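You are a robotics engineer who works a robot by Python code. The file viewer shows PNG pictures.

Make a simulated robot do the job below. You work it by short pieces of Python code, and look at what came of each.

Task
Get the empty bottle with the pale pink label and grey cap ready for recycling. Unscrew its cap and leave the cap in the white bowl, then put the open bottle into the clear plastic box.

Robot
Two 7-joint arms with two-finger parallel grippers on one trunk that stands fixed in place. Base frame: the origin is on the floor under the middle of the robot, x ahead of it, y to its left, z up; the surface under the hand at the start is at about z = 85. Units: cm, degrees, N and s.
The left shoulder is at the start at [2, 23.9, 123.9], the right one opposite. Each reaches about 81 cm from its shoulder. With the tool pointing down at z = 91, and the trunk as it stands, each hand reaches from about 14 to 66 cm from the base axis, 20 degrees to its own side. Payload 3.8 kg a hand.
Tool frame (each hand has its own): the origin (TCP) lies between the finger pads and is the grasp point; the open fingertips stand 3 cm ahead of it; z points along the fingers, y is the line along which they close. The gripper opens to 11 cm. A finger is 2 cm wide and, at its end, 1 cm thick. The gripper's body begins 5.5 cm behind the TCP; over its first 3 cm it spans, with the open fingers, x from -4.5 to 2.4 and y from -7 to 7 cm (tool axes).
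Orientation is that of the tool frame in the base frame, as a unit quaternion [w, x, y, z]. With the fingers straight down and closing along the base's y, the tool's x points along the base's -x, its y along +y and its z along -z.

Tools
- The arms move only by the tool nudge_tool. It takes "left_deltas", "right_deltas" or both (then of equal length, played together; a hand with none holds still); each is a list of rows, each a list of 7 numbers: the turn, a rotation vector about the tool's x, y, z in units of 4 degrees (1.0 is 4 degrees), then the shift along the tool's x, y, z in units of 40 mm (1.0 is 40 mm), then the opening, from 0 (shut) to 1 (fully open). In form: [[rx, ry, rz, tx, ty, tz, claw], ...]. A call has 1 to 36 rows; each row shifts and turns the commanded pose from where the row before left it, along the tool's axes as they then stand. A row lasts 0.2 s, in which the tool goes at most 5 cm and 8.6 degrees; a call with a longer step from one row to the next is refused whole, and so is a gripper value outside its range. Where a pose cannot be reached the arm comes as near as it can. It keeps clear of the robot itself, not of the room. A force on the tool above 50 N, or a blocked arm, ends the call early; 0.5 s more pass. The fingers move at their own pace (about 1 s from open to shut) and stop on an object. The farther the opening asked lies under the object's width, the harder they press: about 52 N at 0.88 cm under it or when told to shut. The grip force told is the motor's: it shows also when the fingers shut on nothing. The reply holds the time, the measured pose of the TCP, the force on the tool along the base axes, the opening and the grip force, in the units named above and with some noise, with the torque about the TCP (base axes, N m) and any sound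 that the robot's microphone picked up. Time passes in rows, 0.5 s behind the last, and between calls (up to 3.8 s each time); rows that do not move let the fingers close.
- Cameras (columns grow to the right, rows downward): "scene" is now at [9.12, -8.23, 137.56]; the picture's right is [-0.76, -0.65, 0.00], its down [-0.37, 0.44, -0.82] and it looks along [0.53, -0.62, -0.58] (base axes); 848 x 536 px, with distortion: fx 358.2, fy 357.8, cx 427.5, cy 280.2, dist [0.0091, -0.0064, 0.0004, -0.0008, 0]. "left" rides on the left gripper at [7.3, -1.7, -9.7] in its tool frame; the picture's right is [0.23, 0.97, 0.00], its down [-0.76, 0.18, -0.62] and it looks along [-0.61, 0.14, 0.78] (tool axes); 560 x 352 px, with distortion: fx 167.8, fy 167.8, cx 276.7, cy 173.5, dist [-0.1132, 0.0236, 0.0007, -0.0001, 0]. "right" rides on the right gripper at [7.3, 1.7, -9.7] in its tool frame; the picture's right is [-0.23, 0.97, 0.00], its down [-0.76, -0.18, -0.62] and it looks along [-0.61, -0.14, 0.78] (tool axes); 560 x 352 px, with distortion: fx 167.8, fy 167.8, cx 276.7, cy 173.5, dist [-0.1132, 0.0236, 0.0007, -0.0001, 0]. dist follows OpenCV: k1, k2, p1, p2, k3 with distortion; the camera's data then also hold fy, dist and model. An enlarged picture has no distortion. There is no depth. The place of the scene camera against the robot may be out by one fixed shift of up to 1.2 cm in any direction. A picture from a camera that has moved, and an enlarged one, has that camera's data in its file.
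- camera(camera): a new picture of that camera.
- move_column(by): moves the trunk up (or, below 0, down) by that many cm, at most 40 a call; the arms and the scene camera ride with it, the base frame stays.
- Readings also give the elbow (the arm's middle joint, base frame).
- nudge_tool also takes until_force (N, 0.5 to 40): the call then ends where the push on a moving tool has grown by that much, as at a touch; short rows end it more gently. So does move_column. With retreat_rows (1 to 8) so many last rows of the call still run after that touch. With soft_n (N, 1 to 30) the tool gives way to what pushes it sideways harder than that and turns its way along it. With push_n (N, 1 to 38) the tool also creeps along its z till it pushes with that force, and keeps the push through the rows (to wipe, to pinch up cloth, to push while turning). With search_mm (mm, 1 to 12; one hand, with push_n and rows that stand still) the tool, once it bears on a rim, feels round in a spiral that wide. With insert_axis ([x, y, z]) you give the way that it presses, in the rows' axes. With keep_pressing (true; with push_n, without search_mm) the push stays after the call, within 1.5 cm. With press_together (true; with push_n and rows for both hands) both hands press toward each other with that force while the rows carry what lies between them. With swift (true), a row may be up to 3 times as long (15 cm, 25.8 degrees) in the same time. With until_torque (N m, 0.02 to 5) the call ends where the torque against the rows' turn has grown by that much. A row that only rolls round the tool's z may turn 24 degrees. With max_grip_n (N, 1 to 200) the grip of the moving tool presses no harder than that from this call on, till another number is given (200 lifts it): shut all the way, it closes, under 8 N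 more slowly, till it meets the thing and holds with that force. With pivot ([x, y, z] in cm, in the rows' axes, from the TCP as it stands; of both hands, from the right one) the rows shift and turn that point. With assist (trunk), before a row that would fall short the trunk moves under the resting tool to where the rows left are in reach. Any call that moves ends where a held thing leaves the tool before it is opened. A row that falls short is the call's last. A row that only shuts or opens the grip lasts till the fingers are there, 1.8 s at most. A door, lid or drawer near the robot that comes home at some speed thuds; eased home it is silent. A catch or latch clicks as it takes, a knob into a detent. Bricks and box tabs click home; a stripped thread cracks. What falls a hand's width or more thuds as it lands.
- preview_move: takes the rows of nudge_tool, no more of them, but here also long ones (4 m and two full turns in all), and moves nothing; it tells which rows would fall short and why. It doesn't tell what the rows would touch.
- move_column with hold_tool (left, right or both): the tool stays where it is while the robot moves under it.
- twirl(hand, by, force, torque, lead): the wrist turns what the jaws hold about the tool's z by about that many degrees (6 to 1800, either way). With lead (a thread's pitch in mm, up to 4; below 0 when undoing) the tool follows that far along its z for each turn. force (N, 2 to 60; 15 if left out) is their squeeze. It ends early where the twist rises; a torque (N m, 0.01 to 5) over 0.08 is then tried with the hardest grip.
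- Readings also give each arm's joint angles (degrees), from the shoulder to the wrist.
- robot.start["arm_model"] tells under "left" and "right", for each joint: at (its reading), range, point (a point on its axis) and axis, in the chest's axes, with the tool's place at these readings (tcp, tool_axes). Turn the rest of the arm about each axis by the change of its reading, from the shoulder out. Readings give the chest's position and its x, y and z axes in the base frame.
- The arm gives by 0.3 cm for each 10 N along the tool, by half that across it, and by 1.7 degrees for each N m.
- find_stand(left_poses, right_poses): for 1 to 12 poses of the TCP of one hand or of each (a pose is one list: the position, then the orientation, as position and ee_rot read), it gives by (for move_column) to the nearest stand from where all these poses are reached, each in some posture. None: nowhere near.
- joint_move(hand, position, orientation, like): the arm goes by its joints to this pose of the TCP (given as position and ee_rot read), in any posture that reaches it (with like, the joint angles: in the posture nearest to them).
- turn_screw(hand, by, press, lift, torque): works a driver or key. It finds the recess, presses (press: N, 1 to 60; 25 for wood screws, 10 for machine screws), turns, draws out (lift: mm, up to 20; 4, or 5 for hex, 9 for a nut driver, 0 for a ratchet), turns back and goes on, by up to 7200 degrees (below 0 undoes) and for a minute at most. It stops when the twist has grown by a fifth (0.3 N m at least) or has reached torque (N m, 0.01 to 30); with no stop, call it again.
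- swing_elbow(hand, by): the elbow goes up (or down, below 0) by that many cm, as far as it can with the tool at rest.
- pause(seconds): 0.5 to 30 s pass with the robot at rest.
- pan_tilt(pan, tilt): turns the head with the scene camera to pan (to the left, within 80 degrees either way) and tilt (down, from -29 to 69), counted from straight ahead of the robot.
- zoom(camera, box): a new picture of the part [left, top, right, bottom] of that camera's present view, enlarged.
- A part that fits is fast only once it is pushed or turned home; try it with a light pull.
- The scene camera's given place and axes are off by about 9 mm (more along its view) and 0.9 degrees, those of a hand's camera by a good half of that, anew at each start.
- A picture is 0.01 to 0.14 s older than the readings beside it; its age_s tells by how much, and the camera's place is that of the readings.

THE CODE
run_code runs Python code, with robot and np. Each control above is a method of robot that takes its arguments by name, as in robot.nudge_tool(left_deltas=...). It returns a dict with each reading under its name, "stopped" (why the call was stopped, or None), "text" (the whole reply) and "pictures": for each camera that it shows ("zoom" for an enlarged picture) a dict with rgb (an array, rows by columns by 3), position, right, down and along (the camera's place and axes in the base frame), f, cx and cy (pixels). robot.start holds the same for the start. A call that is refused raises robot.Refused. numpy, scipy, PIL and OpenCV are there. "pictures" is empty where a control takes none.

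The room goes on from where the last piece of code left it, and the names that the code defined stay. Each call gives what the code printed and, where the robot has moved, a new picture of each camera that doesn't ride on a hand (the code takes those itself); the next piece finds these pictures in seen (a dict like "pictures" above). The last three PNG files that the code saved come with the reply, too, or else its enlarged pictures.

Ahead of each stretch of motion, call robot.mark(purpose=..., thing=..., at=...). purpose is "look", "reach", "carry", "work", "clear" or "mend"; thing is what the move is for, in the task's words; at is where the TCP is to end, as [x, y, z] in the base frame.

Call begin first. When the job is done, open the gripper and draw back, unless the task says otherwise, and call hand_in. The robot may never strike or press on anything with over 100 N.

Request:
begin()

```text
The code runs in /workdir/runs/start0.
clock: 0.0
left_position: [41.45, -7.96, 120.79]
left_ee_rot: [0.0, 0.001, 1.0, 0.0]
left_ft_force: [-0.6, 0.0, 0.6]
left_wrist_torque: [0.0, 0.0, 0.02]
left_gripper_width: 11.0
left_grasp_force: 0.0
left_joint angles: [101.8, -2.6, -75.9, 74.0, -82.0, 106.0, -100.7]
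left_elbow: [33.32, 19.43, 131.54]
right_position: [35.41, -37.82, 122.08]
right_ee_rot: [0.0, 0.0, 1.0, 0.0]
right_ft_force: [0.3, 0.0, 0.2]
right_wrist_torque: [-0.01, -0.03, -0.02]
right_gripper_width: 10.98
right_grasp_force: 0.0
right_joint angles: [103.8, 72.5, -74.2, 111.1, -74.6, 115.2, -137.4]
right_elbow: [13.72, -53.96, 127.77]
trunk travel left (down, up): [-33.6, 23.4]
chest position: [-0.02, 0.11, 123.97]
chest axes: [[1.0, 0.0, 0.0], [0.0, 1.0, 0.0], [0.0, 0.0, 1.0]]
head pan, tilt: [-49.5, 35.2]
at 0 s; pictures: scene
```

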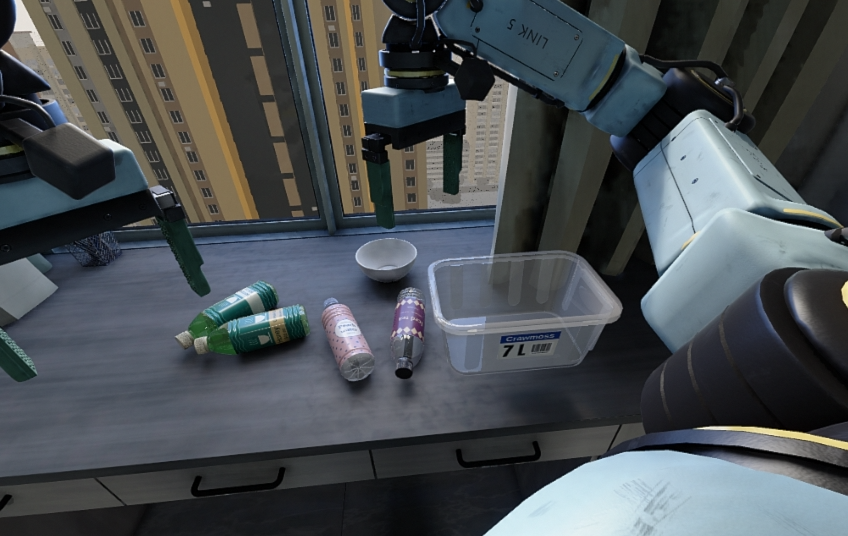

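```python
import numpy as np, cv2, json
from PIL import Image
print(robot.start.keys())
print(robot.start['text'])
print(json.dumps(robot.start['arm_model']) if isinstance(robot.start['arm_model'],dict) else robot.start['arm_model'])
S=robot.start['pictures']['scene']
print({k:v for k,v in S.items() if k!='rgb'})
z=robot.zoom(camera='scene',box=[280,230,480,400])
Z1=z['pictures']['zoom']
print({k:v for k,v in Z1.items() if k!='rgb'}, Z1['rgb'].shape)
Image.fromarray(Z1['rgb']).save('z1.png')
L0=robot.camera(camera='left')['pictures']['left']
R0=robot.camera(camera='right')['pictures']['right']
for n,P in (('l0',L0),('r0',R0)):
    print({k:v for k,v in P.items() if k!='rgb'})
    Image.fromarray(P['rgb']).resize((1120,704),Image.LANCZOS).save(n+'.png')
```

```text
dict_keys(['stopped', 'text', 'clock', 'left_position', 'left_ee_rot', 'left_ft_force', 'left_wrist_torque', 'left_gripper_width', 'left_grasp_force', 'left_joint angles', 'left_elbow', 'right_position', 'right_ee_rot', 'right_ft_force', 'right_wrist_torque', 'right_gripper_width', 'right_grasp_force', 'right_joint angles', 'right_elbow', 'trunk travel left (down, up)', 'chest position', 'chest axes', 'head pan, tilt', 'pictures', 'arm_model'])
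clock: 0.0
left_position: [41.45, -7.96, 120.79]
left_ee_rot: [0.0, 0.001, 1.0, 0.0]
left_ft_force: [-0.6, 0.0, 0.6]
left_wrist_torque: [0.0, 0.0, 0.02]
left_gripper_width: 11.0
left_grasp_force: 0.0
left_joint angles: [101.8, -2.6, -75.9, 74.0, -82.0, 106.0, -100.7]
left_elbow: [33.32, 19.43, 131.54]
right_position: [35.41, -37.82, 122.08]
right_ee_rot: [0.0, 0.0, 1.0, 0.0]
right_ft_force: [0.3, 0.0, 0.2]
right_wrist_torque: [-0.01, -0.03, -0.02]
right_gripper_width: 10.98
right_grasp_force: 0.0
right_joint angles: [103.8, 72.5, -74.2, 111.1, -74.6, 115.2, -137.4]
right_elbow: [13.72, -53.96, 127.77]
trunk travel left (down, up): [-33.6, 23.4]
chest position: [-0.02, 0.11, 123.97]
chest axes: [[1.0, 0.0, 0.0], [0.0, 1.0, 0.0], [0.0, 0.0, 1.0]]
head pan, tilt: [-49.5, 35.2]
{"left": {"at": [101.8, -2.64, -75.9, 74.05, -82.03, 106.05, -100.69], "range": [[-66.0, 170.0], [-23.0, 147.0], [-147.0, 147.0], [2.0, 144.0], [-164.0, 164.0], [-115.0, 115.0], [-172.0, 172.0]], "point": [[2.0, 16.98, 0.0], [2.0, 23.88, 0.0], [11.46, 23.44, 1.98], [33.25, 19.53, 7.27], [37.81, 11.19, 10.3], [41.43, -7.91, 15.89], [41.43, -7.91, 10.39]], "axis": [[0.0, -1.0, 0.0], [-0.2045, 0.0, 0.9789], [-0.9778, 0.0461, -0.2043], [0.1874, -0.2434, -0.9517], [-0.1788, 0.9442, -0.2767], [0.9825, 0.1861, 0.0001], [-0.0001, 0.0002, 1.0]], "slides": [false, false, false, false, false, false, false], "tcp": [41.43, -7.92, -3.11], "tool_axes": [[-1.0, -0.0005, -0.0001], [-0.0005, 1.0, -0.0002], [0.0001, -0.0002, -1.0]]}, "right": {"at": [103.8, 72.52, -74.19, 111.1, -74.56, 115.16, -137.38], "range": [[-66.0, 170.0], [-23.0, 147.0], [-147.0, 147.0], [2.0, 144.0], [-164.0, 164.0], [-115.0, 115.0], [-172.0, 172.0]], "point": [[2.0, -16.98, 0.0], [2.0, -23.88, 0.0], [4.82, -33.11, 0.69], [13.85, -53.78, 3.74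], [21.88, -50.26, 8.5], [35.35, -37.86, 17.11], [35.35, -37.86, 11.61]], "axis": [[0.0, -1.0, 0.0], [0.2385, 0.0, -0.9711], [0.2917, -0.9538, 0.0717], [-0.4818, -0.0818, 0.8724], [0.6659, 0.613, 0.4252], [-0.6773, 0.7357, 0.0], [0.0, 0.0, -1.0]], "slides": [false, false, false, false, false, false, false], "tcp": [35.35, -37.86, -1.89], "tool_axes": [[-1.0, -0.0002, 0.0], [-0.0002, 1.0, 0.0], [0.0, 0.0, -1.0]]}}
{'position': array([  9.12,  -8.23, 137.56]), 'right': array([-0.7607, -0.6491,  0.    ]), 'down': array([-0.3738,  0.4381, -0.8175]), 'along': array([ 0.5307, -0.6219, -0.5759]), 'f': 358.2, 'cx': 427.5, 'cy': 280.2, 'fy': 357.8, 'dist': array([ 0.0091, -0.0064,  0.0004, -0.0008,  0.    ]), 'model': 'radial', 'age_s': 0.119}
{'position': array([  9.12,  -8.23, 137.56]), 'right': array([-0.7607, -0.6491,  0.    ]), 'down': array([-0.3738,  0.4381, -0.8175]), 'along': array([ 0.5307, -0.6219, -0.5759]), 'f': 1136.7, 'cx': 574.1, 'cy': 159.5, 'age_s': 0.119} (540, 848, 3)
{'position': array([ 34.03,  -9.53, 130.55]), 'right': array([-0.2253,  0.9743,  0.0014]), 'down': array([0.7627, 0.1756, 0.6224]), 'along': array([ 0.6061,  0.1414, -0.7827]), 'f': 167.8, 'cx': 276.7, 'cy': 173.5, 'fy': 167.8, 'dist': array([-1.132e-01,  2.360e-02,  7.000e-04, -1.000e-04,  0.000e+00]), 'model': 'radial', 'age_s': 0.127}
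{'position': array([ 28.09, -36.25, 131.55]), 'right': array([0.2284, 0.9736, 0.0022]), 'down': array([ 0.7597, -0.1797,  0.6249]), 'along': array([ 0.6088, -0.141 , -0.7806]), 'f': 167.8, 'cx': 276.7, 'cy': 173.5, 'fy': 167.8, 'dist': array([-1.132e-01,  2.360e-02,  7.000e-04, -1.000e-04,  0.000e+00]), 'model': 'radial', 'age_s': 0.104}
at 0 s; pictures: z1.png, l0.png, r0.png
```

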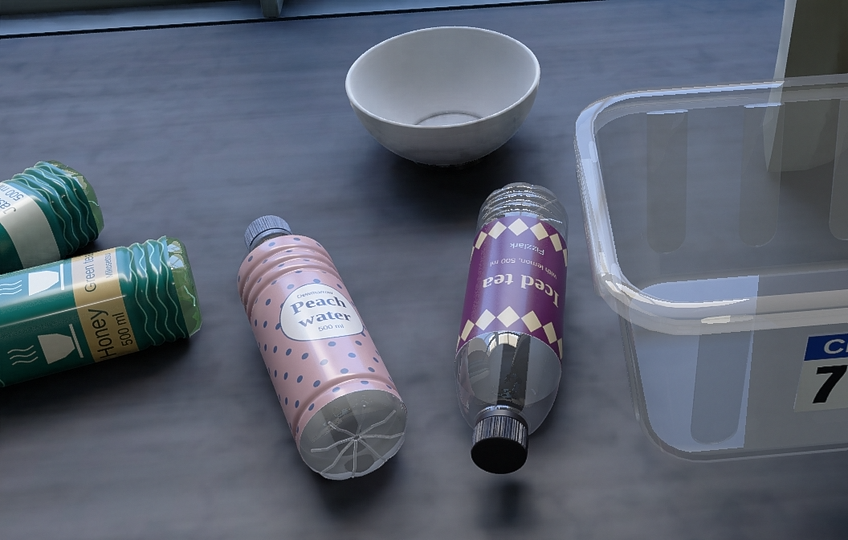

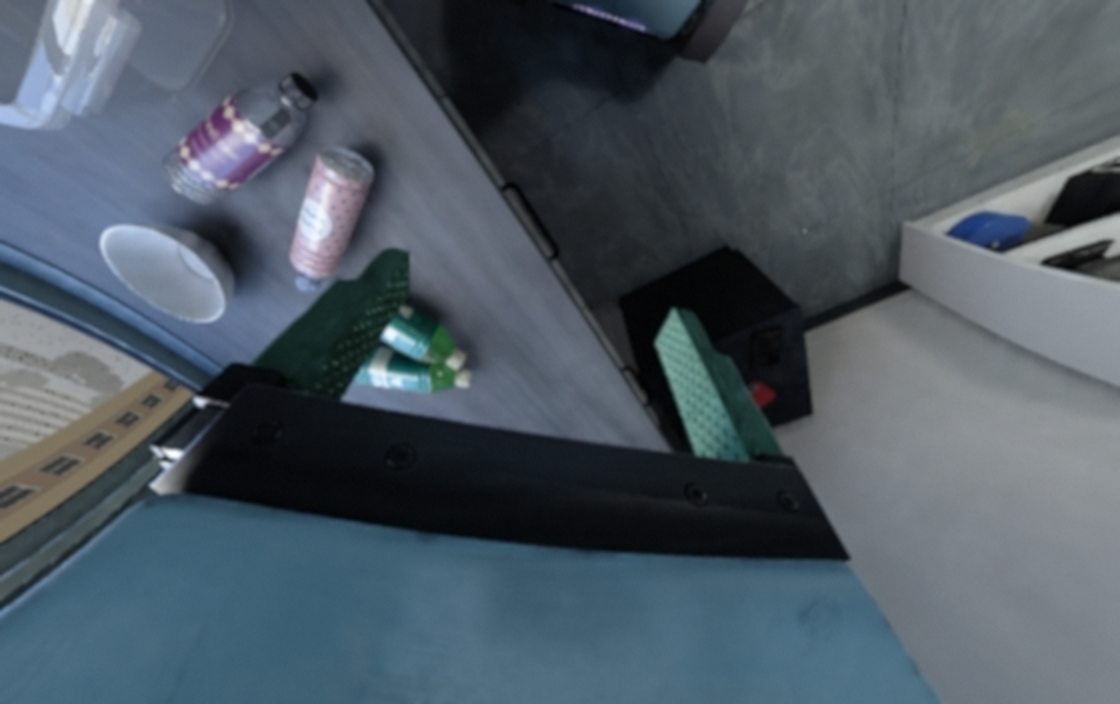

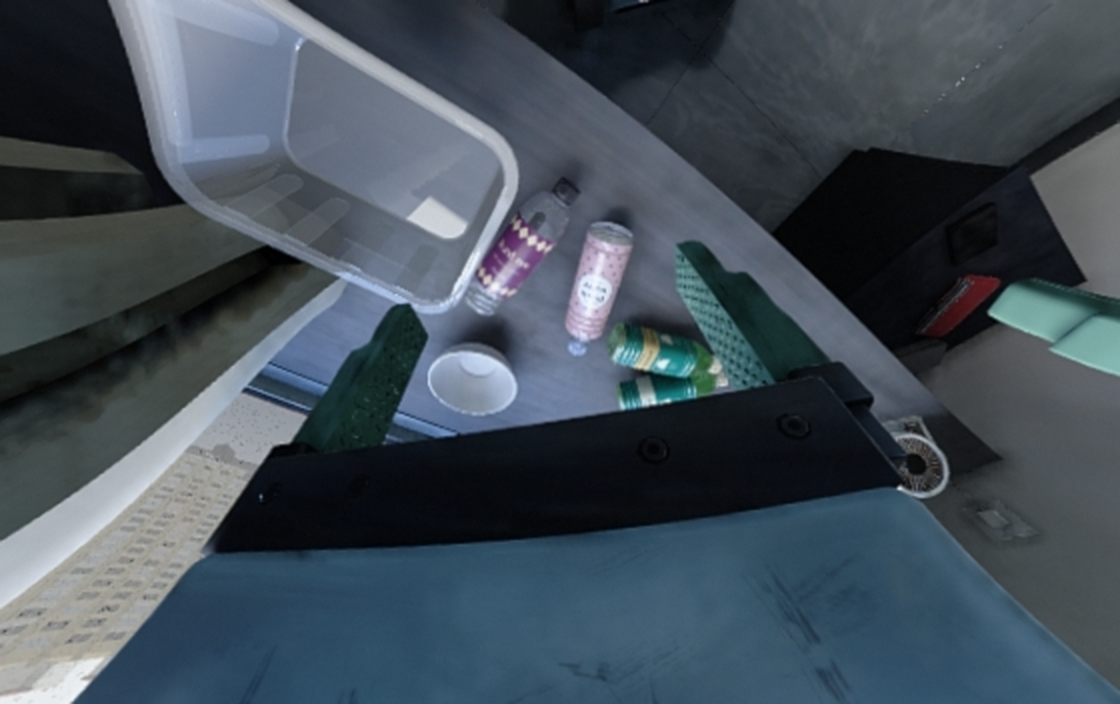

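```python
from scipy.spatial.transform import Rotation as Rot
def ray(P,u,v):
    if 'dist' in P and P.get('dist') is not None:
        K=np.array([[P['f'],0,P['cx']],[0,P.get('fy',P['f']),P['cy']],[0,0,1.]])
        x,y=cv2.undistortPointsIter(np.array([[[u,v]]],float),K,np.array(P['dist'],float),None,None,(3,100,1e-9))[0,0]
    else:
        x=(u-P['cx'])/P['f'];y=(v-P['cy'])/P['f']
    d=x*np.array(P['right'])+y*np.array(P['down'])+np.array(P['along'])
    return np.array(P['position'],float),d/np.linalg.norm(d)
def onz(P,u,v,z):
    o,d=ray(P,u,v);return o+d*(z-o[2])/d[2]
def proj(P,X):
    X=np.atleast_2d(X).astype(float)-P['position']
    c=np.stack([X@P['right'],X@P['down'],X@P['along']],1)
    K=np.array([[P['f'],0,P['cx']],[0,P.get('fy',P['f']),P['cy']],[0,0,1.]])
    d=np.array(P['dist'],float) if 'dist' in P else np.zeros(5)
    return cv2.projectPoints(c,np.zeros(3),np.zeros(3),K,d)[0][:,0]
def tri(obs):
    A=np.zeros((3,3));b=np.zeros(3);R=[ray(*o) for o in obs]
    for o,d in R:
        M=np.eye(3)-np.outer(d,d);A+=M;b+=M@o
    X=np.linalg.solve(A,b)
    return X,[round(float(np.linalg.norm(np.cross(X-o,d))),2) for o,d in R]
np.set_printoptions(precision=2,suppress=True,linewidth=150)
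def zm(cam,box,name):
    P=robot.zoom(camera=cam,box=box)['pictures']['zoom']
    Image.fromarray(P['rgb']).save(name+'.png');print(name,P['rgb'].shape,P['f'])
    return P
ZS=zm('scene',[270,285,430,391],'zs')
ZL=zm('left',[100,65,236,151],'zl')
ZR=zm('right',[235,100,365,186],'zr')
```

```text
zs (540, 848, 3) 1822.4
zl (350, 560, 3) 571.5
zr (350, 560, 3) 648.9
at 0 s; pictures: zs.png, zl.png, zr.png
```

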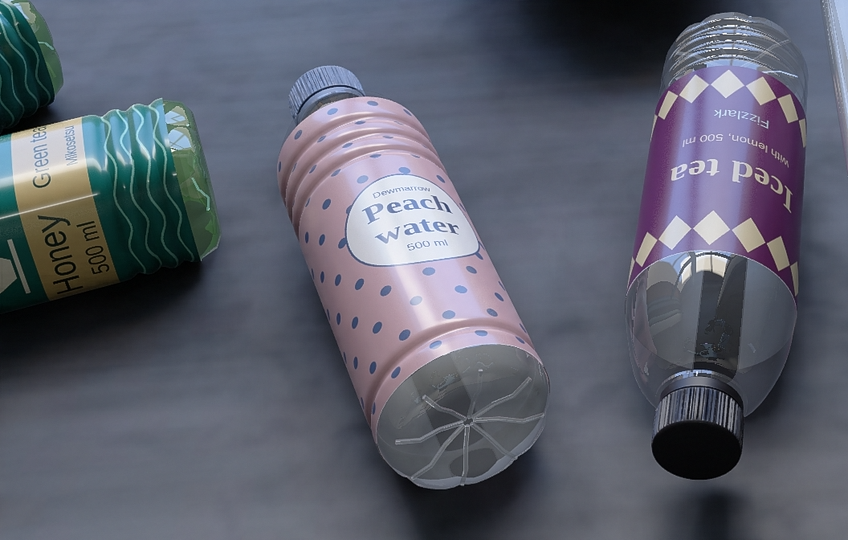

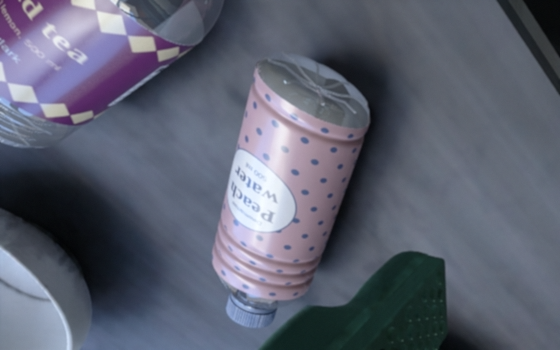

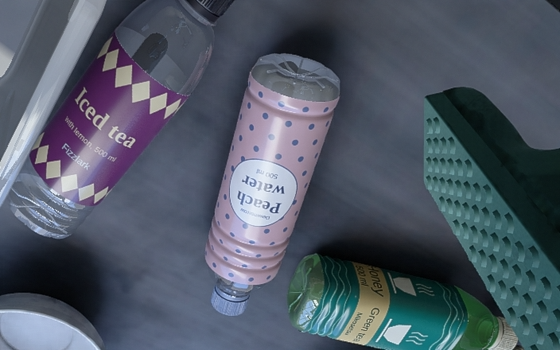

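```python
print('cap',tri([(ZS,326,92),(ZL,251,311),(ZR,230,302)]), tri([(ZL,251,311),(ZR,230,302)]))
print('base',tri([(ZS,468,422),(ZL,320,88),(ZR,297,72)]), tri([(ZL,320,88),(ZR,297,72)]))
print('500 text',tri([(ZS,428,245),(ZL,270,171),(ZR,270,171)]), tri([(ZL,270,171),(ZR,270,171)]))
print('water w',tri([(ZS,384,237),(ZL,279,193),(ZR,286,189)]), tri([(ZL,279,193),(ZR,286,189)]))
print('tea cap',tri([(ZS,697,437),(L0,301/2,89/2),(R0,566/2,190/2)]))
print('bowl rim centre',tri([(Z1,443,76),(L0,163/2,273/2),(R0,473/2,381/2)]))
for zz in (85,88,91):
    print(zz,[onz(ZS,u,v,zz) for u,v in [(326,92),(468,422)]],[onz(ZR,u,v,zz) for u,v in [(230,302),(297,72)]])
print('table edge',[onz(S,u,v,85) for u,v in [(0,477),(370,442),(640,414)]])
print('table back',[onz(S,u,v,85) for u,v in [(150,247),(480,225)]])
ZB=zm('scene',[400,230,640,385],'zb')
ZRB=zm('right',[40,0,300,180],'zrb')
```

```text
cap (array([ 62.74, -39.86,  89.26]), [0.77, 0.53, 0.5]) (array([ 63.35, -40.2 ,  87.86]), [0.05, 0.05])
base (array([ 44.87, -32.02,  89.09]), [0.73, 0.64, 0.58]) (array([ 45.14, -32.13,  87.4 ]), [0.18, 0.18])
500 text (array([ 50.06, -34.87,  91.71]), [0.94, 0.87, 0.48]) (array([ 50.61, -35.04,  89.79]), [0.01, 0.01])
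water w (array([ 51.21, -34.03,  92.27]), [0.75, 0.69, 0.36]) (array([ 51.63, -34.17,  90.82]), [0.08, 0.08])
tea cap (array([ 38.36, -36.6 ,  89.22]), [0.74, 0.73, 0.49])
bowl rim centre (array([ 61.82, -56.46,  94.25]), [1.02, 0.38, 0.85])
85 [array([ 68.7, -43.3,  85. ]), array([ 48.73, -34.66,  85.  ])] [array([ 65.6 , -40.45,  85.  ]), array([ 45.86, -31.87,  85.  ])]
88 [array([ 65.3, -41.3,  88. ]), array([ 46.47, -33.15,  88.  ])] [array([ 63.18, -40.18,  88.  ]), array([ 44.72, -32.16,  88.  ])]
91 [array([ 61.9, -39.3,  91. ]), array([ 44.21, -31.65,  91.  ])] [array([ 60.76, -39.91,  91.  ]), array([ 43.57, -32.44,  91.  ])]
table edge [array([72.31, 11.94, 85.  ]), array([ 36.04, -26.06,  85.  ]), array([  5.58, -58.54,  85.  ])]
table back [array([130.15, -25.26,  85.  ]), array([ 64.85, -99.92,  85.  ])]
zb (540, 848, 3) 1246.4
zrb (350, 560, 3) 283.0
at 0 s; pictures: zb.png, zrb.png
```

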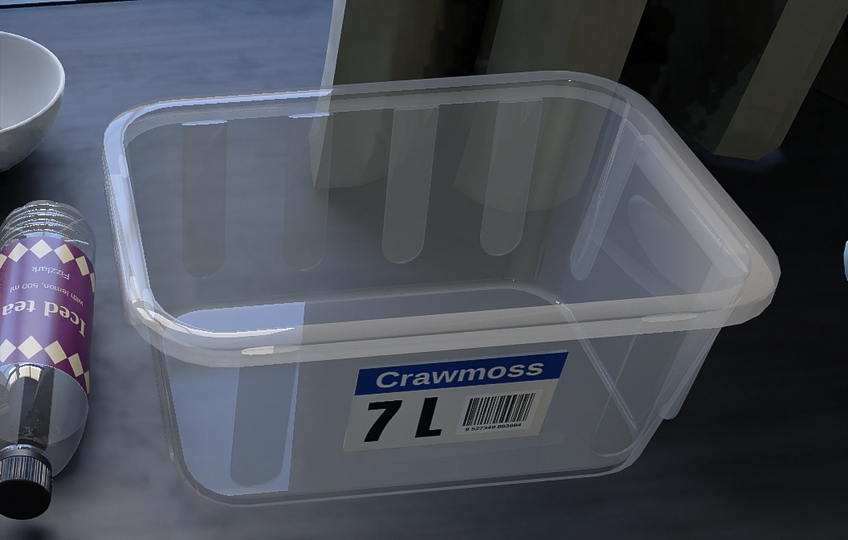

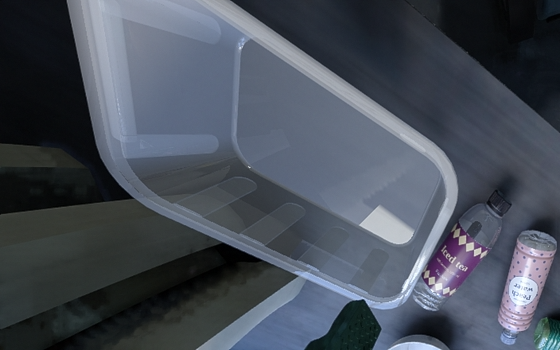

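```python
def topview(P,z,xr=(10,80),yr=(-85,-15),s=10):
    xs=np.arange(xr[1],xr[0],-1/s);ys=np.arange(yr[1],yr[0],-1/s)
    Y,X=np.meshgrid(ys,xs)
    pts=np.stack([X.ravel(),Y.ravel(),np.full(X.size,z)],1)
    uv=proj(P,pts).reshape(X.shape+(2,)).astype(np.float32)
    im=cv2.remap(P['rgb'],uv[...,0],uv[...,1],cv2.INTER_CUBIC)
    im=np.ascontiguousarray((255*(im/255.)**0.75).astype(np.uint8))
    for x in range(int(np.ceil(xr[0]/10))*10,xr[1]+1,10):
        r=int((xr[1]-x)*s);cv2.line(im,(0,r),(im.shape[1],r),(255,255,0),1);cv2.putText(im,str(x),(2,r-2),0,0.45,(255,255,0))
    for y in range(int(np.ceil(yr[0]/10))*10,yr[1]+1,10):
        c=int((yr[1]-y)*s);cv2.line(im,(c,0),(c,im.shape[0]),(255,255,0),1);cv2.putText(im,str(y),(c+2,12),0,0.45,(255,255,0))
    return im
Image.fromarray(np.hstack([topview(S,99),topview(R0,99)])).save('t99.png')
Image.fromarray(np.hstack([topview(S,88),topview(R0,88)])).save('t88.png')
Image.fromarray(np.hstack([topview(S,85.3),topview(R0,85.3)])).save('t85.png')
print(tri([(ZB,558,302),(ZRB,249,167)]))
print(tri([(ZB,332,91),(ZRB,298,273)]))
print(tri([(ZB,403,262),(ZRB,302,208)]),tri([(ZB,502,255),(ZRB,255,182)]))
```

```text
(array([ 25.9 , -69.48,  87.35]), [0.75, 0.75])
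(array([ 36.83, -59.65, 102.83]), [0.01, 0.01])
(array([ 32.19, -62.07,  92.02]), [0.04, 0.04]) (array([ 28.08, -65.71,  92.4 ]), [0.14, 0.14])
at 0 s; pictures: t99.png, t88.png, t85.png
```

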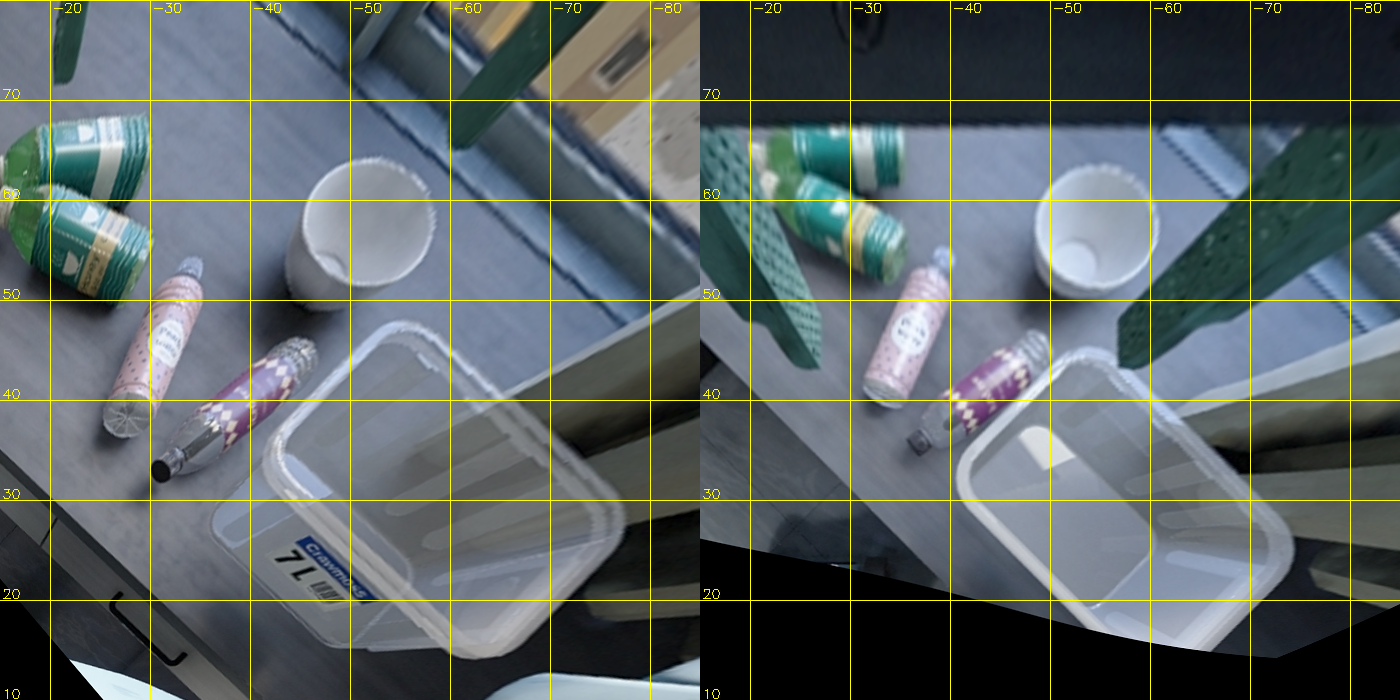

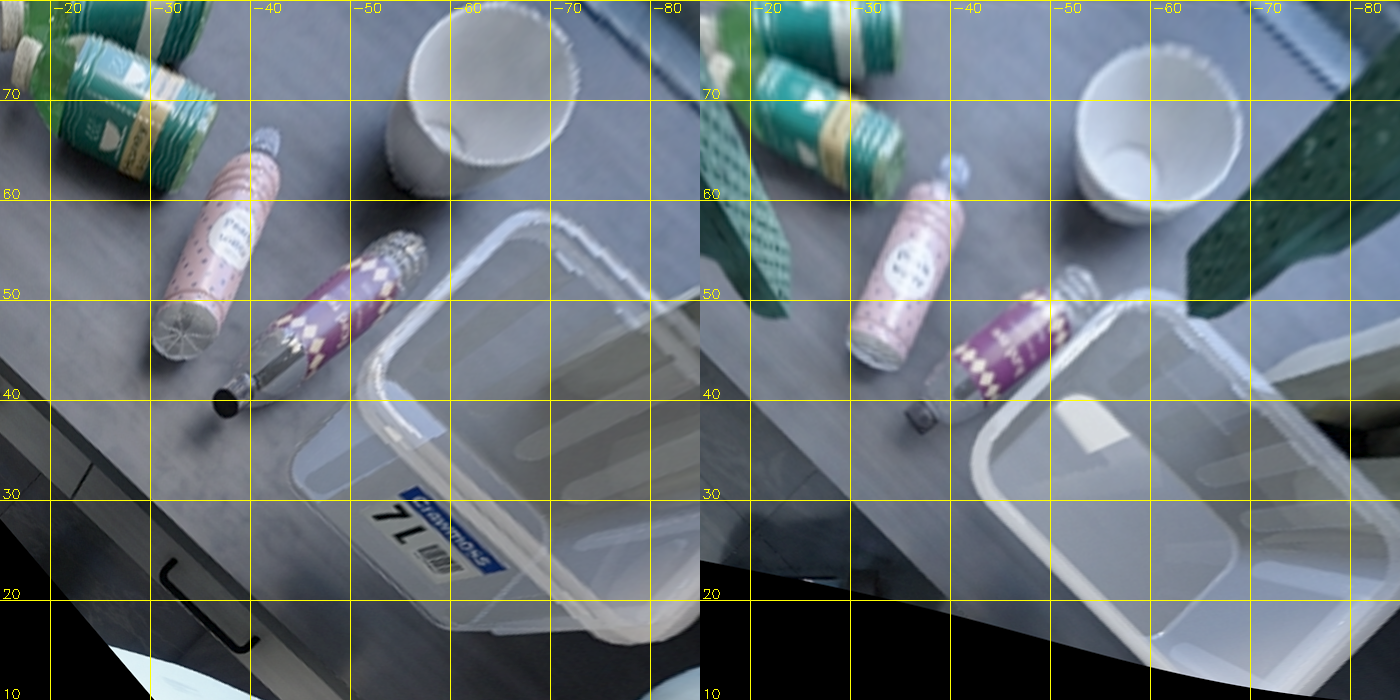

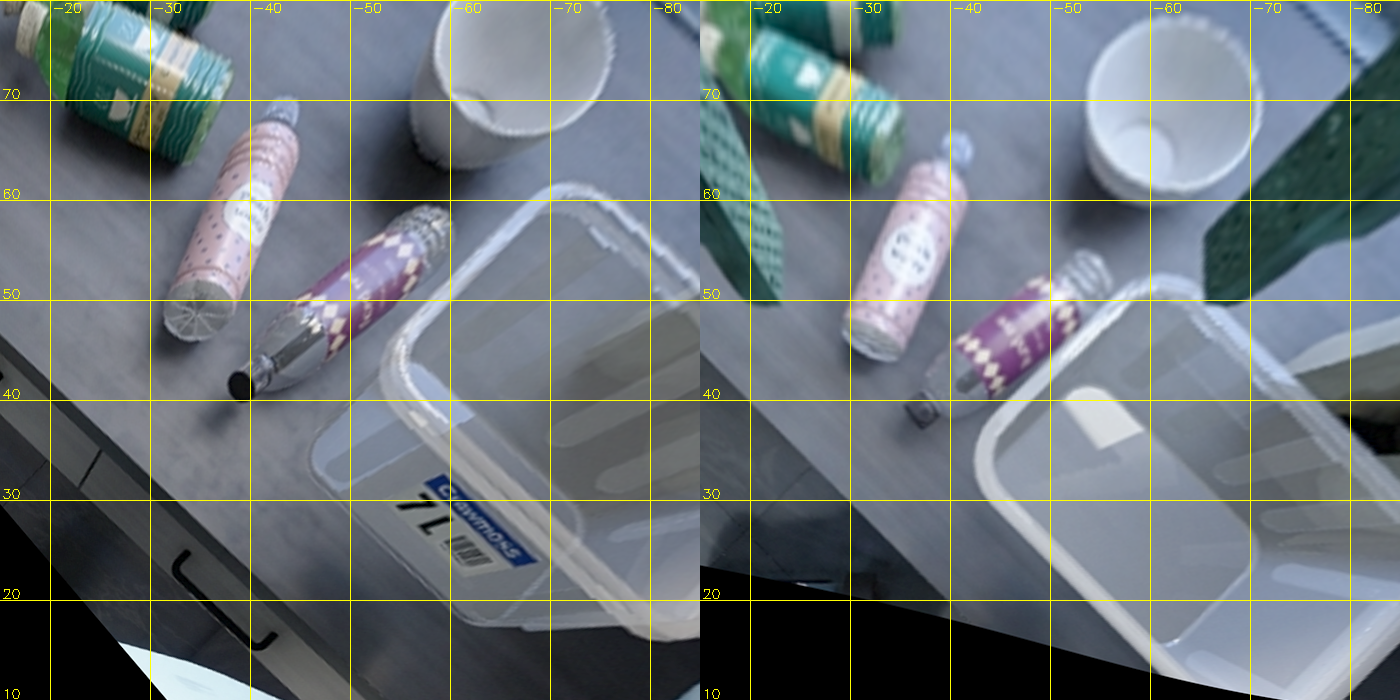

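```python
ZG=zm('scene',[300,70,560,240],'zg')
ZF=zm('scene',[130,210,280,305],'zf')
ZF2=zm('scene',[345,150,485,238],'zf2')
r=robot.preview_move(right_deltas=[[0,0,0,-4.6,0.4,8]])
print(r)
```

```text
zg (540, 848, 3) 1137.8
zf (540, 848, 3) 2036.6
zf2 (540, 848, 3) 2171.6
Traceback (most recent call last):
  File "code5", line 5, in <module>
    r=robot.preview_move(right_deltas=[[0,0,0,-4.6,0.4,8]])
Refused: a row must be a list of 7 entries
at 0 s; pictures: zg.png, zf.png, zf2.png
```

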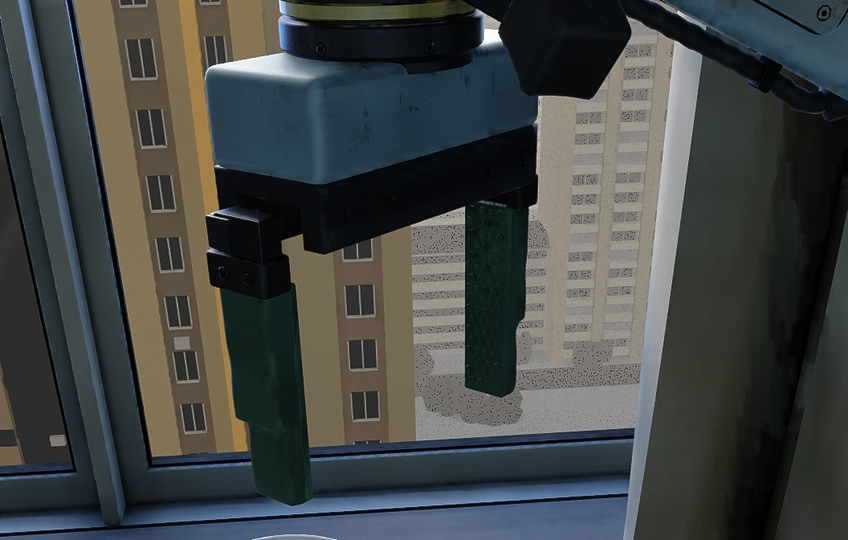

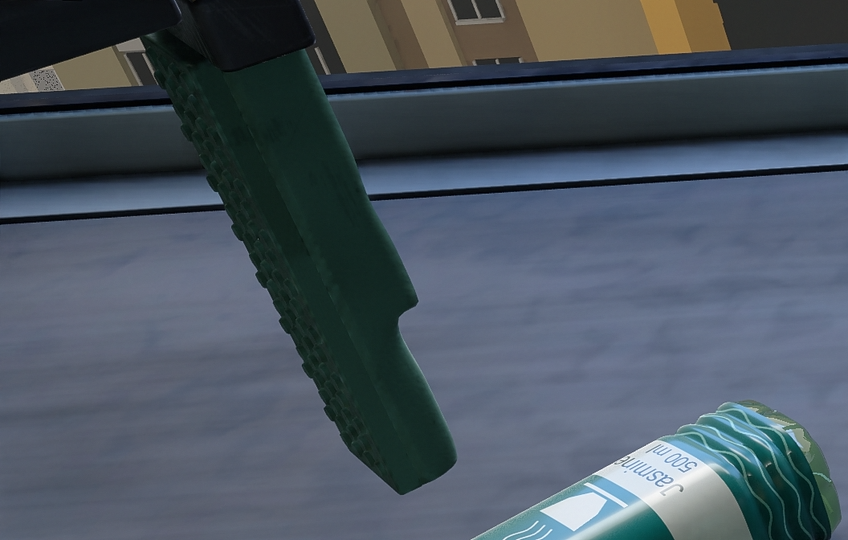

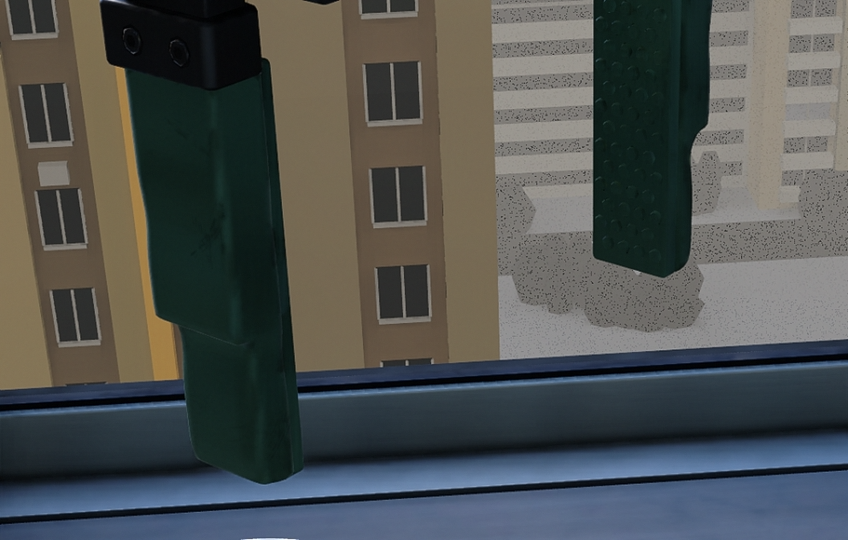

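```python
from scipy.optimize import least_squares
def corr(P,p):
    Q=dict(P);M=np.array([P['right'],P['down'],P['along']]).T
    M2=M@Rot.from_rotvec(np.radians(p[3:6])).as_matrix()
    Q['position']=np.array(P['position'])+M@p[:3];Q['right'],Q['down'],Q['along']=M2.T
    return Q
ctrl=[('s',ZF2,(36.41,-43.31,119.08),(594,260)),('s',ZF2,(34.41,-43.31,119.08),(668,277)),('s',ZF2,(34.41,-32.33,119.08),(303,470)),
('s',ZF,(40.45,-13.46,117.79),(402,494)),('s',ZF,(42.45,-13.46,117.79),(350,447)),
('r',ZR,(34.41,-32.33,119.08),(425,96)),('r',ZR,(36.41,-32.33,119.08),(425,185)),
('r',R0,(34.41,-43.31,119.08),(411/2-.25,304/2-.25)),('r',R0,(36.41,-43.31,119.08),(428/2-.25,336/2-.25)),
('l',ZL,(40.45,-13.46,117.79),(443,259)),('l',ZL,(42.45,-13.46,117.79),(447,335)),
('l',L0,(40.45,-2.46,117.79),(671/2-.25,308/2-.25)),('l',L0,(42.45,-2.46,117.79),(654/2-.25,343/2-.25))]
for c,P,X,uv in ctrl: print(c,proj(P,X)[0]-uv, (proj(P,X)[0]-uv)/P['f']*np.linalg.norm(np.array(X)-P['position']))
ties={'cap':[('s',ZS,326,92),('l',ZL,251,311),('r',ZR,230,302)],
'base':[('s',ZS,468,422),('l',ZL,320,88),('r',ZR,297,72)],
'500':[('s',ZS,428,245),('l',ZL,270,171),('r',ZR,270,171)],
'w':[('s',ZS,384,237),('l',ZL,279,193),('r',ZR,286,189)],
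'teacap':[('s',ZS,697,437),('l',L0,150.2,44.3),('r',R0,282.7,94.8)],
'bowl':[('s',Z1,443,74),('l',L0,163/2,273/2),('r',R0,473/2,382/2)],
'rib1':[('s',ZB,403,262),('r',ZRB,302,208)],'rib2':[('s',ZB,502,255),('r',ZRB,255,182)],'corner':[('s',ZB,558,302),('r',ZRB,249,167)]}
wt={'bowl':.4,'rib1':.3,'rib2':.3,'corner':.15,'teacap':.6}
X0=np.concatenate([tri([o[1:] for o in v])[0] for v in ties.values()])
def res(p):
    C={'s':p[:6],'l':p[6:12],'r':p[12:18]};out=[]
    out+=list(p[:6]/[.7,.7,.9,.55,.55,.55])+list(p[6:12]/.32)+list(p[12:18]/.32)
    for c,P,X,uv in ctrl:
        out+=list((proj(corr(P,C[c]),np.array(X)+[0,0,p[18]])[0]-uv)/P['f']*np.linalg.norm(np.array(X)-P['position'])/0.12)
    out.append(p[18]/.3)
    for i,(k,v) in enumerate(ties.items()):
        for c,P,u,w in v: out+=list((proj(corr(P,C[c]),p[19+3*i:22+3*i])[0]-(u,w))/P['f']/0.003*wt.get(k,1))
    return np.array(out)
sol=least_squares(res,np.r_[np.zeros(19),X0]);p=sol.x
print(sol.cost,p[:18].reshape(3,6),p[18])
cov=np.linalg.inv(sol.jac.T@sol.jac)
for i,k in enumerate(ties): print(k,p[19+3*i:22+3*i],np.sqrt(np.diag(cov))[19+3*i:22+3*i])
CAL={'s':p[:6].copy(),'l':p[6:12].copy(),'r':p[12:18].copy()}
print(robot.preview_move(right_deltas=[[0,0,0,-4.6,0.4,8,1]]))
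```

```text
s [-1.47 48.6 ] [-0.03  1.08]
s [-1.31 55.79] [-0.03  1.21]
s [-3.4  49.89] [-0.06  0.91]
s [-49.73  45.47] [-0.91  0.84]
s [-49.87  40.76] [-0.96  0.78]
r [18.1  20.24] [0.41 0.45]
r [16.64 16.18] [0.4  0.39]
r [9.69 2.28] [0.9  0.21]
r [10.41  3.63] [1.03 0.36]
l [26.94  8.16] [0.7  0.21]
l [24.16  5.5 ] [0.67 0.15]
l [ 1.62 -0.24] [ 0.15 -0.02]
l [ 1.26 -0.61] [ 0.13 -0.06]
20.044746595735955 [[-0.05  0.08 -1.   -1.13 -0.15  0.68]
 [ 0.35  0.1   0.36 -0.18 -0.04 -0.41]
 [ 0.58  0.36  0.44 -0.03  0.2  -0.02]] 0.2444731438311714
cap [ 63.66 -39.51  88.27] [0.47 0.3  0.6 ]
base [ 45.61 -31.57  87.81] [0.22 0.18 0.47]
500 [ 50.97 -34.47  90.32] [0.26 0.2  0.46]
w [ 52.   -33.6   91.19] [0.27 0.19 0.45]
teacap [ 38.88 -36.38  87.82] [0.21 0.25 0.55]
bowl [ 62.73 -56.57  93.37] [0.76 0.83 0.85]
rib1 [ 33.39 -64.64  87.2 ] [0.51 1.62 2.14]
rib2 [ 28.95 -68.82  87.28] [0.37 1.75 2.06]
corner [ 26.93 -73.32  80.72] [0.67 3.78 4.56]
{'stopped': None, 'text': 'every row is in reach', 'every row is in reach': '', 'pictures': {}}
at 0 s; pictures: scene
```

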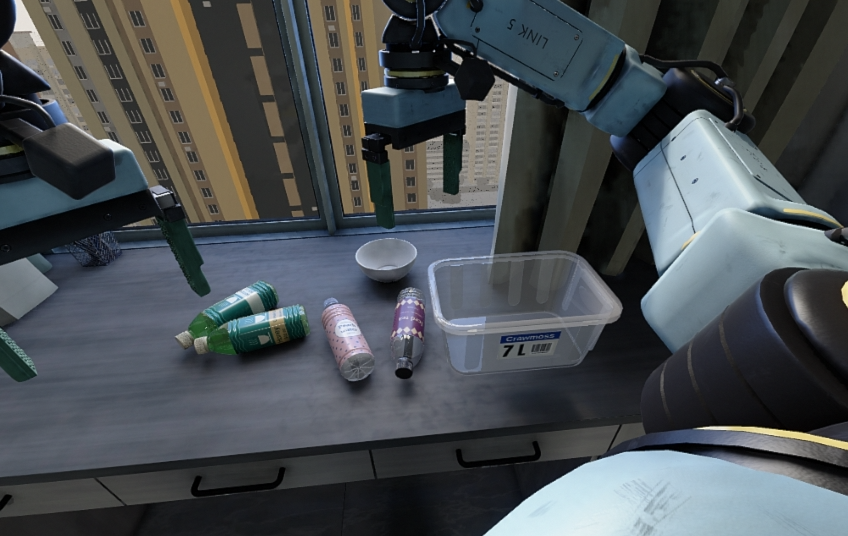

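```python
AM=robot.start['arm_model']
def fk(h,q,chest=np.array([0,0.05,123.95])):
    m=AM[h];R=np.eye(3);t=np.zeros(3);pts=[]
    for i in range(7):
        a=np.array(m['axis'][i]);a/=np.linalg.norm(a);c=np.array(m['point'][i])
        pts.append(R@c+t+chest)
        Ri=Rot.from_rotvec(a*np.radians(q[i]-m['at'][i])).as_matrix()
        t=t+R@(c-Ri@c);R=R@Ri
    return R@np.array(m['tcp'])+t+chest,R@np.array(m['tool_axes']).T,np.array(pts)
def ik(h,p,R,q0,dz=0,w=0.002,mid=0):
    rg=np.array(AM[h]['range']);ch=np.array([0,0.05,123.95+dz]);q0=np.clip(q0,rg[:,0]+.01,rg[:,1]-.01)
    def f(q):
        P,M,_=fk(h,q,ch)
        return np.r_[P-p,Rot.from_matrix(M@R.T).as_rotvec()*20,w*(q-q0),mid*((q-rg.mean(1))/(rg[:,1]-rg[:,0])*2)**3]
    s=least_squares(f,q0,bounds=(rg[:,0],rg[:,1]),max_nfev=60)
    return s.x,np.linalg.norm(s.fun[:6]),fk(h,s.x,ch)[2]
def frame(z,x):
    z=np.array(z,float);z/=np.linalg.norm(z);x=np.array(x,float);x=x-z*(x@z);x/=np.linalg.norm(x)
    return np.array([x,np.cross(z,x),z]).T
def hd(psi,th=0):
    psi,th=np.radians([psi,th]);return np.array([np.cos(psi)*np.cos(th),np.sin(psi)*np.cos(th),np.sin(th)])
def quat(R):
    q=Rot.from_matrix(R).as_quat();return [q[3],q[0],q[1],q[2]]
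def mat(q): return Rot.from_quat([q[1],q[2],q[3],q[0]]).as_matrix()
DOWN=np.array([0,0,-1.])
def track(h,q,pose,dz=0,n=6):
    p0,R0_,_=fk(h,q,np.array([0,0.05,123.95+dz]));p1,R1=pose;rv=Rot.from_matrix(R1@R0_.T).as_rotvec();em=0
    for s in np.linspace(0,1,n+1)[1:]:
        q,e,pts=ik(h,p0+(p1-p0)*s,Rot.from_rotvec(rv*s).as_matrix()@R0_,q,dz,mid=0.03);em=max(em,e)
    return q,round(e,2),round(em,2),pts[3],pts[5]
qR0=np.array(AM['right']['at']);qL0=np.array(AM['left']['at'])
for dz in (0,-10):
  G=(np.array([54,-35.3,89.5]),frame(DOWN,-hd(-23.7)))
  g=track('right',qR0,G,dz);print(dz,'grasp',g)
  for psi,th,c in [(-90,0,(42,-12,108)),(-75,0,(44,-14,106)),(-90,20,(42,-10,110)),(-75,20,(44,-10,110))]:
    a=hd(psi,th);c=np.array(c,float);zr=DOWN-a*(DOWN@a);R1=frame(zr,-a)
    print(' ',psi,th,c)
    r1=track('right',g[0],(c,R1),dz);print('   R1',r1)
    print('   L ',track('left',qL0,(c-a*6.5,frame(a,-R1[:,1])),dz))
    r2=track('right',r1[0],(c+a*12,frame(-a,-zr)),dz);print('   R2',r2)
  for t in (20,30,40):
    d=hd(-28,-90+t);print('  bowl',t,track('right',g[0],(np.array([63,-56.7,87.5])-1.8*d,frame(d,-hd(-28))),dz))
  print('  box',track('right',g[0],(np.array([30,-57,90.]),frame(DOWN,-hd(-135))),dz))
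```

```text
0 grasp (array([  73.6 ,   43.14,  -90.28,   65.17,  -96.18,   74.57, -133.41]), np.float64(0.0), np.float64(0.0), array([ 26.51, -43.72, 116.72]), array([ 54. , -35.3, 108.5]))
  -90 0 [ 42. -12. 108.]
   R1 (array([ 90.65,  34.04, -85.39, 106.65, -88.05,  94.6 , -17.3 ]), np.float64(0.0), np.float64(0.0), array([ 30.36, -39.44, 124.51]), array([ 42., -12., 127.]))
   L  (array([  35.37,   21.49,  -44.47,  100.3 ,  -69.84,   45.02, -151.61]), np.float64(0.0), np.float64(0.0), array([ 21.53,  33.82, 100.09]), array([ 42.  ,  13.5 , 107.99]))
   R2 (array([ 40.36,  64.18, -52.12,  92.64, -16.84,  67.36, -98.  ]), np.float64(0.0), np.float64(0.0), array([ 13.84, -51.84, 112.83]), array([ 42., -43., 108.]))
  -75 0 [ 44. -14. 106.]
   R1 (array([ 88.61,  35.83, -86.36, 103.31, -90.44,  93.  , -37.57]), np.float64(0.0), np.float64(0.0), array([ 29.87, -40.31, 123.46]), array([ 44., -14., 125.]))
   L  (array([  36.99,   25.18,  -57.28,  106.57,  -89.8 ,   19.54, -133.16]), np.float64(0.0), np.float64(0.0), array([ 21.48,  35.39, 100.76]), array([ 37.4 ,  10.63, 106.  ]))
   R2 (array([ 54.23,  45.93, -57.13,  59.31, -24.39,  97.06, -97.65]), np.float64(0.0), np.float64(0.0), array([ 22.58, -45.27, 111.1 ]), array([ 52.02, -43.94, 106.  ]))
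  -90 20 [ 42. -10. 110.]
   R1 (array([ 95.49,  19.97, -89.9 ,  98.38, -88.8 , 110.77, -12.34]), np.float64(0.0), np.float64(0.0), array([ 33.17, -32.06, 126.95]), array([ 42.  ,  -3.5 , 127.85]))
   L  (array([  21.56,    9.31,  -28.42,   92.87,  -58.31,   56.63, -172.  ]), np.float64(0.0), np.float64(0.0), array([16.2 , 27.76, 95.1 ]), array([ 42.  ,  13.96, 101.27]))
   R2 (array([ 58.82,  67.25, -56.77, 103.81, -36.98,  62.44, -70.84]), np.float64(0.0), np.float64(0.0), array([ 15.46, -52.61, 117.7 ]), array([ 42.  , -39.13, 120.6 ]))
  -75 20 [ 44. -10. 110.]
   R1 (array([ 95.47,  20.17, -89.93,  97.89, -94.16, 108.92, -28.92]), np.float64(0.0), np.float64(0.0), array([ 33.14, -32.17, 126.93]), array([ 42.32,  -3.72, 127.85]))
   L  (array([  15.03,    9.27,  -28.63,  101.83,  -66.41,   40.36, -172.  ]), np.float64(0.0), np.float64(0.0), array([12.83, 27.73, 93.67]), array([ 37.8 ,  13.14, 101.27]))
   R2 (array([ 66.05,  50.09, -57.33,  78.87, -38.85,  86.24, -77.75]), np.float64(0.0), np.float64(0.0), array([ 23.3 , -46.97, 116.24]), array([ 51.54, -38.14, 120.6 ]))
  bowl 20 (array([  71.89,   33.03,  -86.83,   12.25,  -89.82,   51.02, -172.  ]), np.float64(1.72), np.float64(1.72), array([ 29.28, -38.93, 115.2 ]), array([ 54.78, -52.25, 107.06]))
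  bowl 30 (array([  69.33,   39.68,  -85.63,   26.54,  -99.31,   43.05, -160.19]), np.float64(0.0), np.float64(0.0), array([ 27.06, -42.15, 114.74]), array([ 53.82, -51.82, 105.51]))
  bowl 40 (array([  67.9 ,   48.06,  -91.3 ,   44.92, -117.06,   33.14, -135.55]), np.float64(0.0), np.float64(0.0), array([ 23.98, -45.84, 114.95]), array([ 51.19, -50.42, 103.43]))
  box (array([ 64.19,  91.98, -92.21,  96.03, -92.22,  62.05, -40.41]), np.float64(0.0), np.float64(0.0), array([  3.61, -56.16, 123.04]), array([ 30., -57., 109.]))
-10 grasp (array([  83.21,   47.03,  -88.61,   72.47,  -93.33,   85.18, -130.78]), np.float64(0.0), np.float64(0.0), array([ 25.98, -45.41, 111.16]), array([ 54. , -35.3, 108.5]))
  -90 0 [ 42. -12. 108.]
   R1 (array([104.54,  32.59, -85.45, 101.88, -75.29,  99.4 , -19.01]), np.float64(0.0), np.float64(0.0), array([ 29.78, -38.71, 121.39]), array([ 42., -12., 127.]))
   L  (array([  46.32,   22.66,  -43.79,  106.8 ,  -74.55,   43.73, -132.72]), np.float64(0.0), np.float64(0.0), array([25.57, 34.46, 94.41]), array([ 42.  ,  13.5 , 107.99]))
   R2 (array([ 56.67,  70.26, -58.78,  99.15, -11.21,  64.22, -88.7 ]), np.float64(0.0), np.float64(0.0), array([ 13.93, -53.33, 107.94]), array([ 42., -43., 108.]))
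  -75 0 [ 44. -14. 106.]
   R1 (array([101.52,  34.57, -85.73,  99.74, -78.7 ,  98.93, -38.6 ]), np.float64(0.0), np.float64(0.0), array([ 29.61, -39.7 , 119.8 ]), array([ 44., -14., 125.]))
   L  (array([  50.25,   27.15,  -58.13,  114.34, -109.58,   22.54,  -99.01]), np.float64(0.0), np.float64(0.0), array([25.94, 36.41, 96.08]), array([ 37.4 ,  10.63, 105.99]))
   R2 (array([ 64.13,  51.94, -60.34,  68.9 , -17.59,  92.49, -87.71]), np.float64(0.0), np.float64(0.0), array([ 22.35, -47.63, 105.71]), array([ 52.02, -43.94, 106.  ]))
  -90 20 [ 42. -10. 110.]
   R1 (array([109.82,  18.7 , -90.84,  93.09, -76.47, 113.71, -16.37]), np.float64(0.0), np.float64(0.0), array([ 31.64, -31.37, 124.58]), array([ 42.  ,  -3.5 , 127.85]))
   L  (array([  30.35,   12.53,  -30.39,  103.36,  -62.03,   47.26, -154.74]), np.float64(0.0), np.float64(0.0), array([20.27, 29.47, 87.8 ]), array([ 42.  ,  13.96, 101.27]))
   R2 (array([ 77.45,  67.51, -62.27, 102.83, -32.75,  66.13, -60.25]), np.float64(0.0), np.float64(0.0), array([ 16.7 , -52.62, 112.09]), array([ 42.  , -39.13, 120.6 ]))
  -75 20 [ 44. -10. 110.]
   R1 (array([109.03,  18.88, -90.  ,  92.59, -82.47, 112.3 , -33.04]), np.float64(0.0), np.float64(0.0), array([ 31.75, -31.46, 124.21]), array([ 42.32,  -3.72, 127.85]))
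   L  (array([  27.61,   16.36,  -35.12,  112.37,  -76.37,   27.81, -146.99]), np.float64(0.0), np.float64(0.0), array([18.71, 31.38, 87.24]), array([ 37.8 ,  13.14, 101.27]))
   R2 (array([ 80.31,  50.43, -61.7 ,  77.81, -32.72,  88.31, -69.27]), np.float64(0.0), np.float64(0.0), array([ 24.46, -47.03, 111.54]), array([ 51.54, -38.14, 120.6 ]))
  bowl 20 (array([  82.49,   35.01,  -88.15,   14.3 ,  -91.94,   63.18, -172.  ]), np.float64(0.23), np.float64(0.23), array([ 29.88, -39.91, 110.37]), array([ 56.46, -53.2 , 107.02]))
  bowl 30 (array([  80.01,   49.83,  -88.24,   45.38, -104.67,   54.24, -150.95]), np.float64(0.0), np.float64(0.0), array([ 24.73, -46.56, 110.04]), array([ 53.82, -51.82, 105.51]))
  bowl 40 (array([  78.2 ,   56.11,  -90.5 ,   58.94, -117.9 ,   45.47, -135.26]), np.float64(0.0), np.float64(0.0), array([ 22.  , -48.95, 109.74]), array([ 51.19, -50.42, 103.43]))
  box (array([ 79.4 ,  97.83, -89.5 , 101.92, -90.65,  79.91, -40.85]), np.float64(0.0), np.float64(0.0), array([  0.57, -56.18, 114.24]), array([ 30., -57., 109.]))
at 0 s; pictures: none, as the robot has not moved
```

```python
from scipy.spatial.transform import Slerp
ST=dict(robot.start)
def upd(r,show=True):
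    ST.update({k:v for k,v in r.items() if k!='pictures'})
    if show: print(r['text'])
    return r
def pose(h): return np.array(ST[h+'_position'],float),mat(ST[h+'_ee_rot'])
def ease(n):
    t=np.linspace(0,1,n+1)[1:];return 0.25*t+0.75*(0.5-0.5*np.cos(np.pi*t))
def bez(pts,s):
    pts=[np.array(p,float) for p in pts]
    while len(pts)>1: pts=[a+(b-a)*s for a,b in zip(pts[:-1],pts[1:])]
    return pts[0]
def path(p0,R0_,ctrl,R1,n,rs=(0,1)):
    ss=np.linspace(0,1,300);P=np.array([bez([p0]+list(ctrl),s) for s in ss]);L=np.r_[0,np.cumsum(np.linalg.norm(np.diff(P,axis=0),axis=1))]+1e-9*ss;L/=L[-1]
    rv=Rot.from_matrix(R1@R0_.T).as_rotvec();out=[]
    for e in ease(n):
        u=np.clip((e-rs[0])/(rs[1]-rs[0]),0,1)
        out.append((bez([p0]+list(ctrl),np.interp(e,L,ss)),Rot.from_rotvec(rv*u).as_matrix()@R0_))
    return out
def rows(p0,R0_,poses,claw):
    claw=np.broadcast_to(claw,(len(poses),));out=[]
    for (p,R),c in zip(poses,claw):
        out.append([float(v) for v in np.r_[np.degrees(Rot.from_matrix(R0_.T@R).as_rotvec())/4,R0_.T@(p-p0)/4,c]]);p0,R0_=p,R
    A=np.array(out);print('rows',len(out),'max deg %.1f cm %.1f'%(np.linalg.norm(A[:,:3],axis=1).max()*4,np.linalg.norm(A[:,3:6],axis=1).max()*4))
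    return out
p0,Rr=pose('right');RG=frame(DOWN,-hd(-23.7))
ps=path(p0,Rr,[(52,-35.5,114),(54,-35.3,98.5)],RG,11)
rw=rows(p0,Rr,ps,np.linspace(1,0.82,11))
print(robot.preview_move(right_deltas=rw)['text'])
robot.mark(purpose='reach',thing='bottle with the pale pink label and grey cap',at=[54,-35.3,89.5])
r=upd(robot.nudge_tool(right_deltas=rw))
R1p=robot.camera(camera='right')['pictures']['right']
Image.fromarray(R1p['rgb']).resize((1120,704),Image.LANCZOS).save('r1.png')
ZR1=zm('right',[130,20,450,220],'zr1')
```

```text
rows 11 max deg 3.1 cm 4.1
every row is in reach
clock: 2.7
left_position: [41.45, -7.96, 120.79]
left_ee_rot: [0.0, 0.001, 1.0, 0.0]
left_ft_force: [-0.4, 0.1, 0.0]
left_wrist_torque: [-0.03, 0.02, 0.0]
left_gripper_width: 11.0
left_grasp_force: 0.2
left_joint angles: [101.8, -2.6, -75.9, 74.0, -82.0, 106.1, -100.7]
left_elbow: [33.32, 19.43, 131.54]
right_position: [53.94, -35.34, 98.45]
right_ee_rot: [0.0, 0.206, 0.979, 0.0]
right_ft_force: [0.7, -0.7, -0.8]
right_wrist_torque: [0.02, 0.02, -0.01]
right_gripper_width: 9.0
right_grasp_force: 0.0
right_joint angles: [80.5, 46.8, -85.9, 72.1, -95.2, 85.4, -131.1]
right_elbow: [26.15, -45.36, 120.16]
right joints allow a turn about the tool's z of: [300.0, -40.0]
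trunk travel left (down, up): [-33.6, 23.4]
chest position: [-0.02, 0.11, 123.97]
chest axes: [[1.0, 0.0, 0.0], [0.0, 1.0, 0.0], [0.0, 0.0, 1.0]]
head pan, tilt: [-49.5, 35.2]
zr1 (350, 560, 3) 253.7
at 3 s; pictures: scene, r1.png, zr1.png
```

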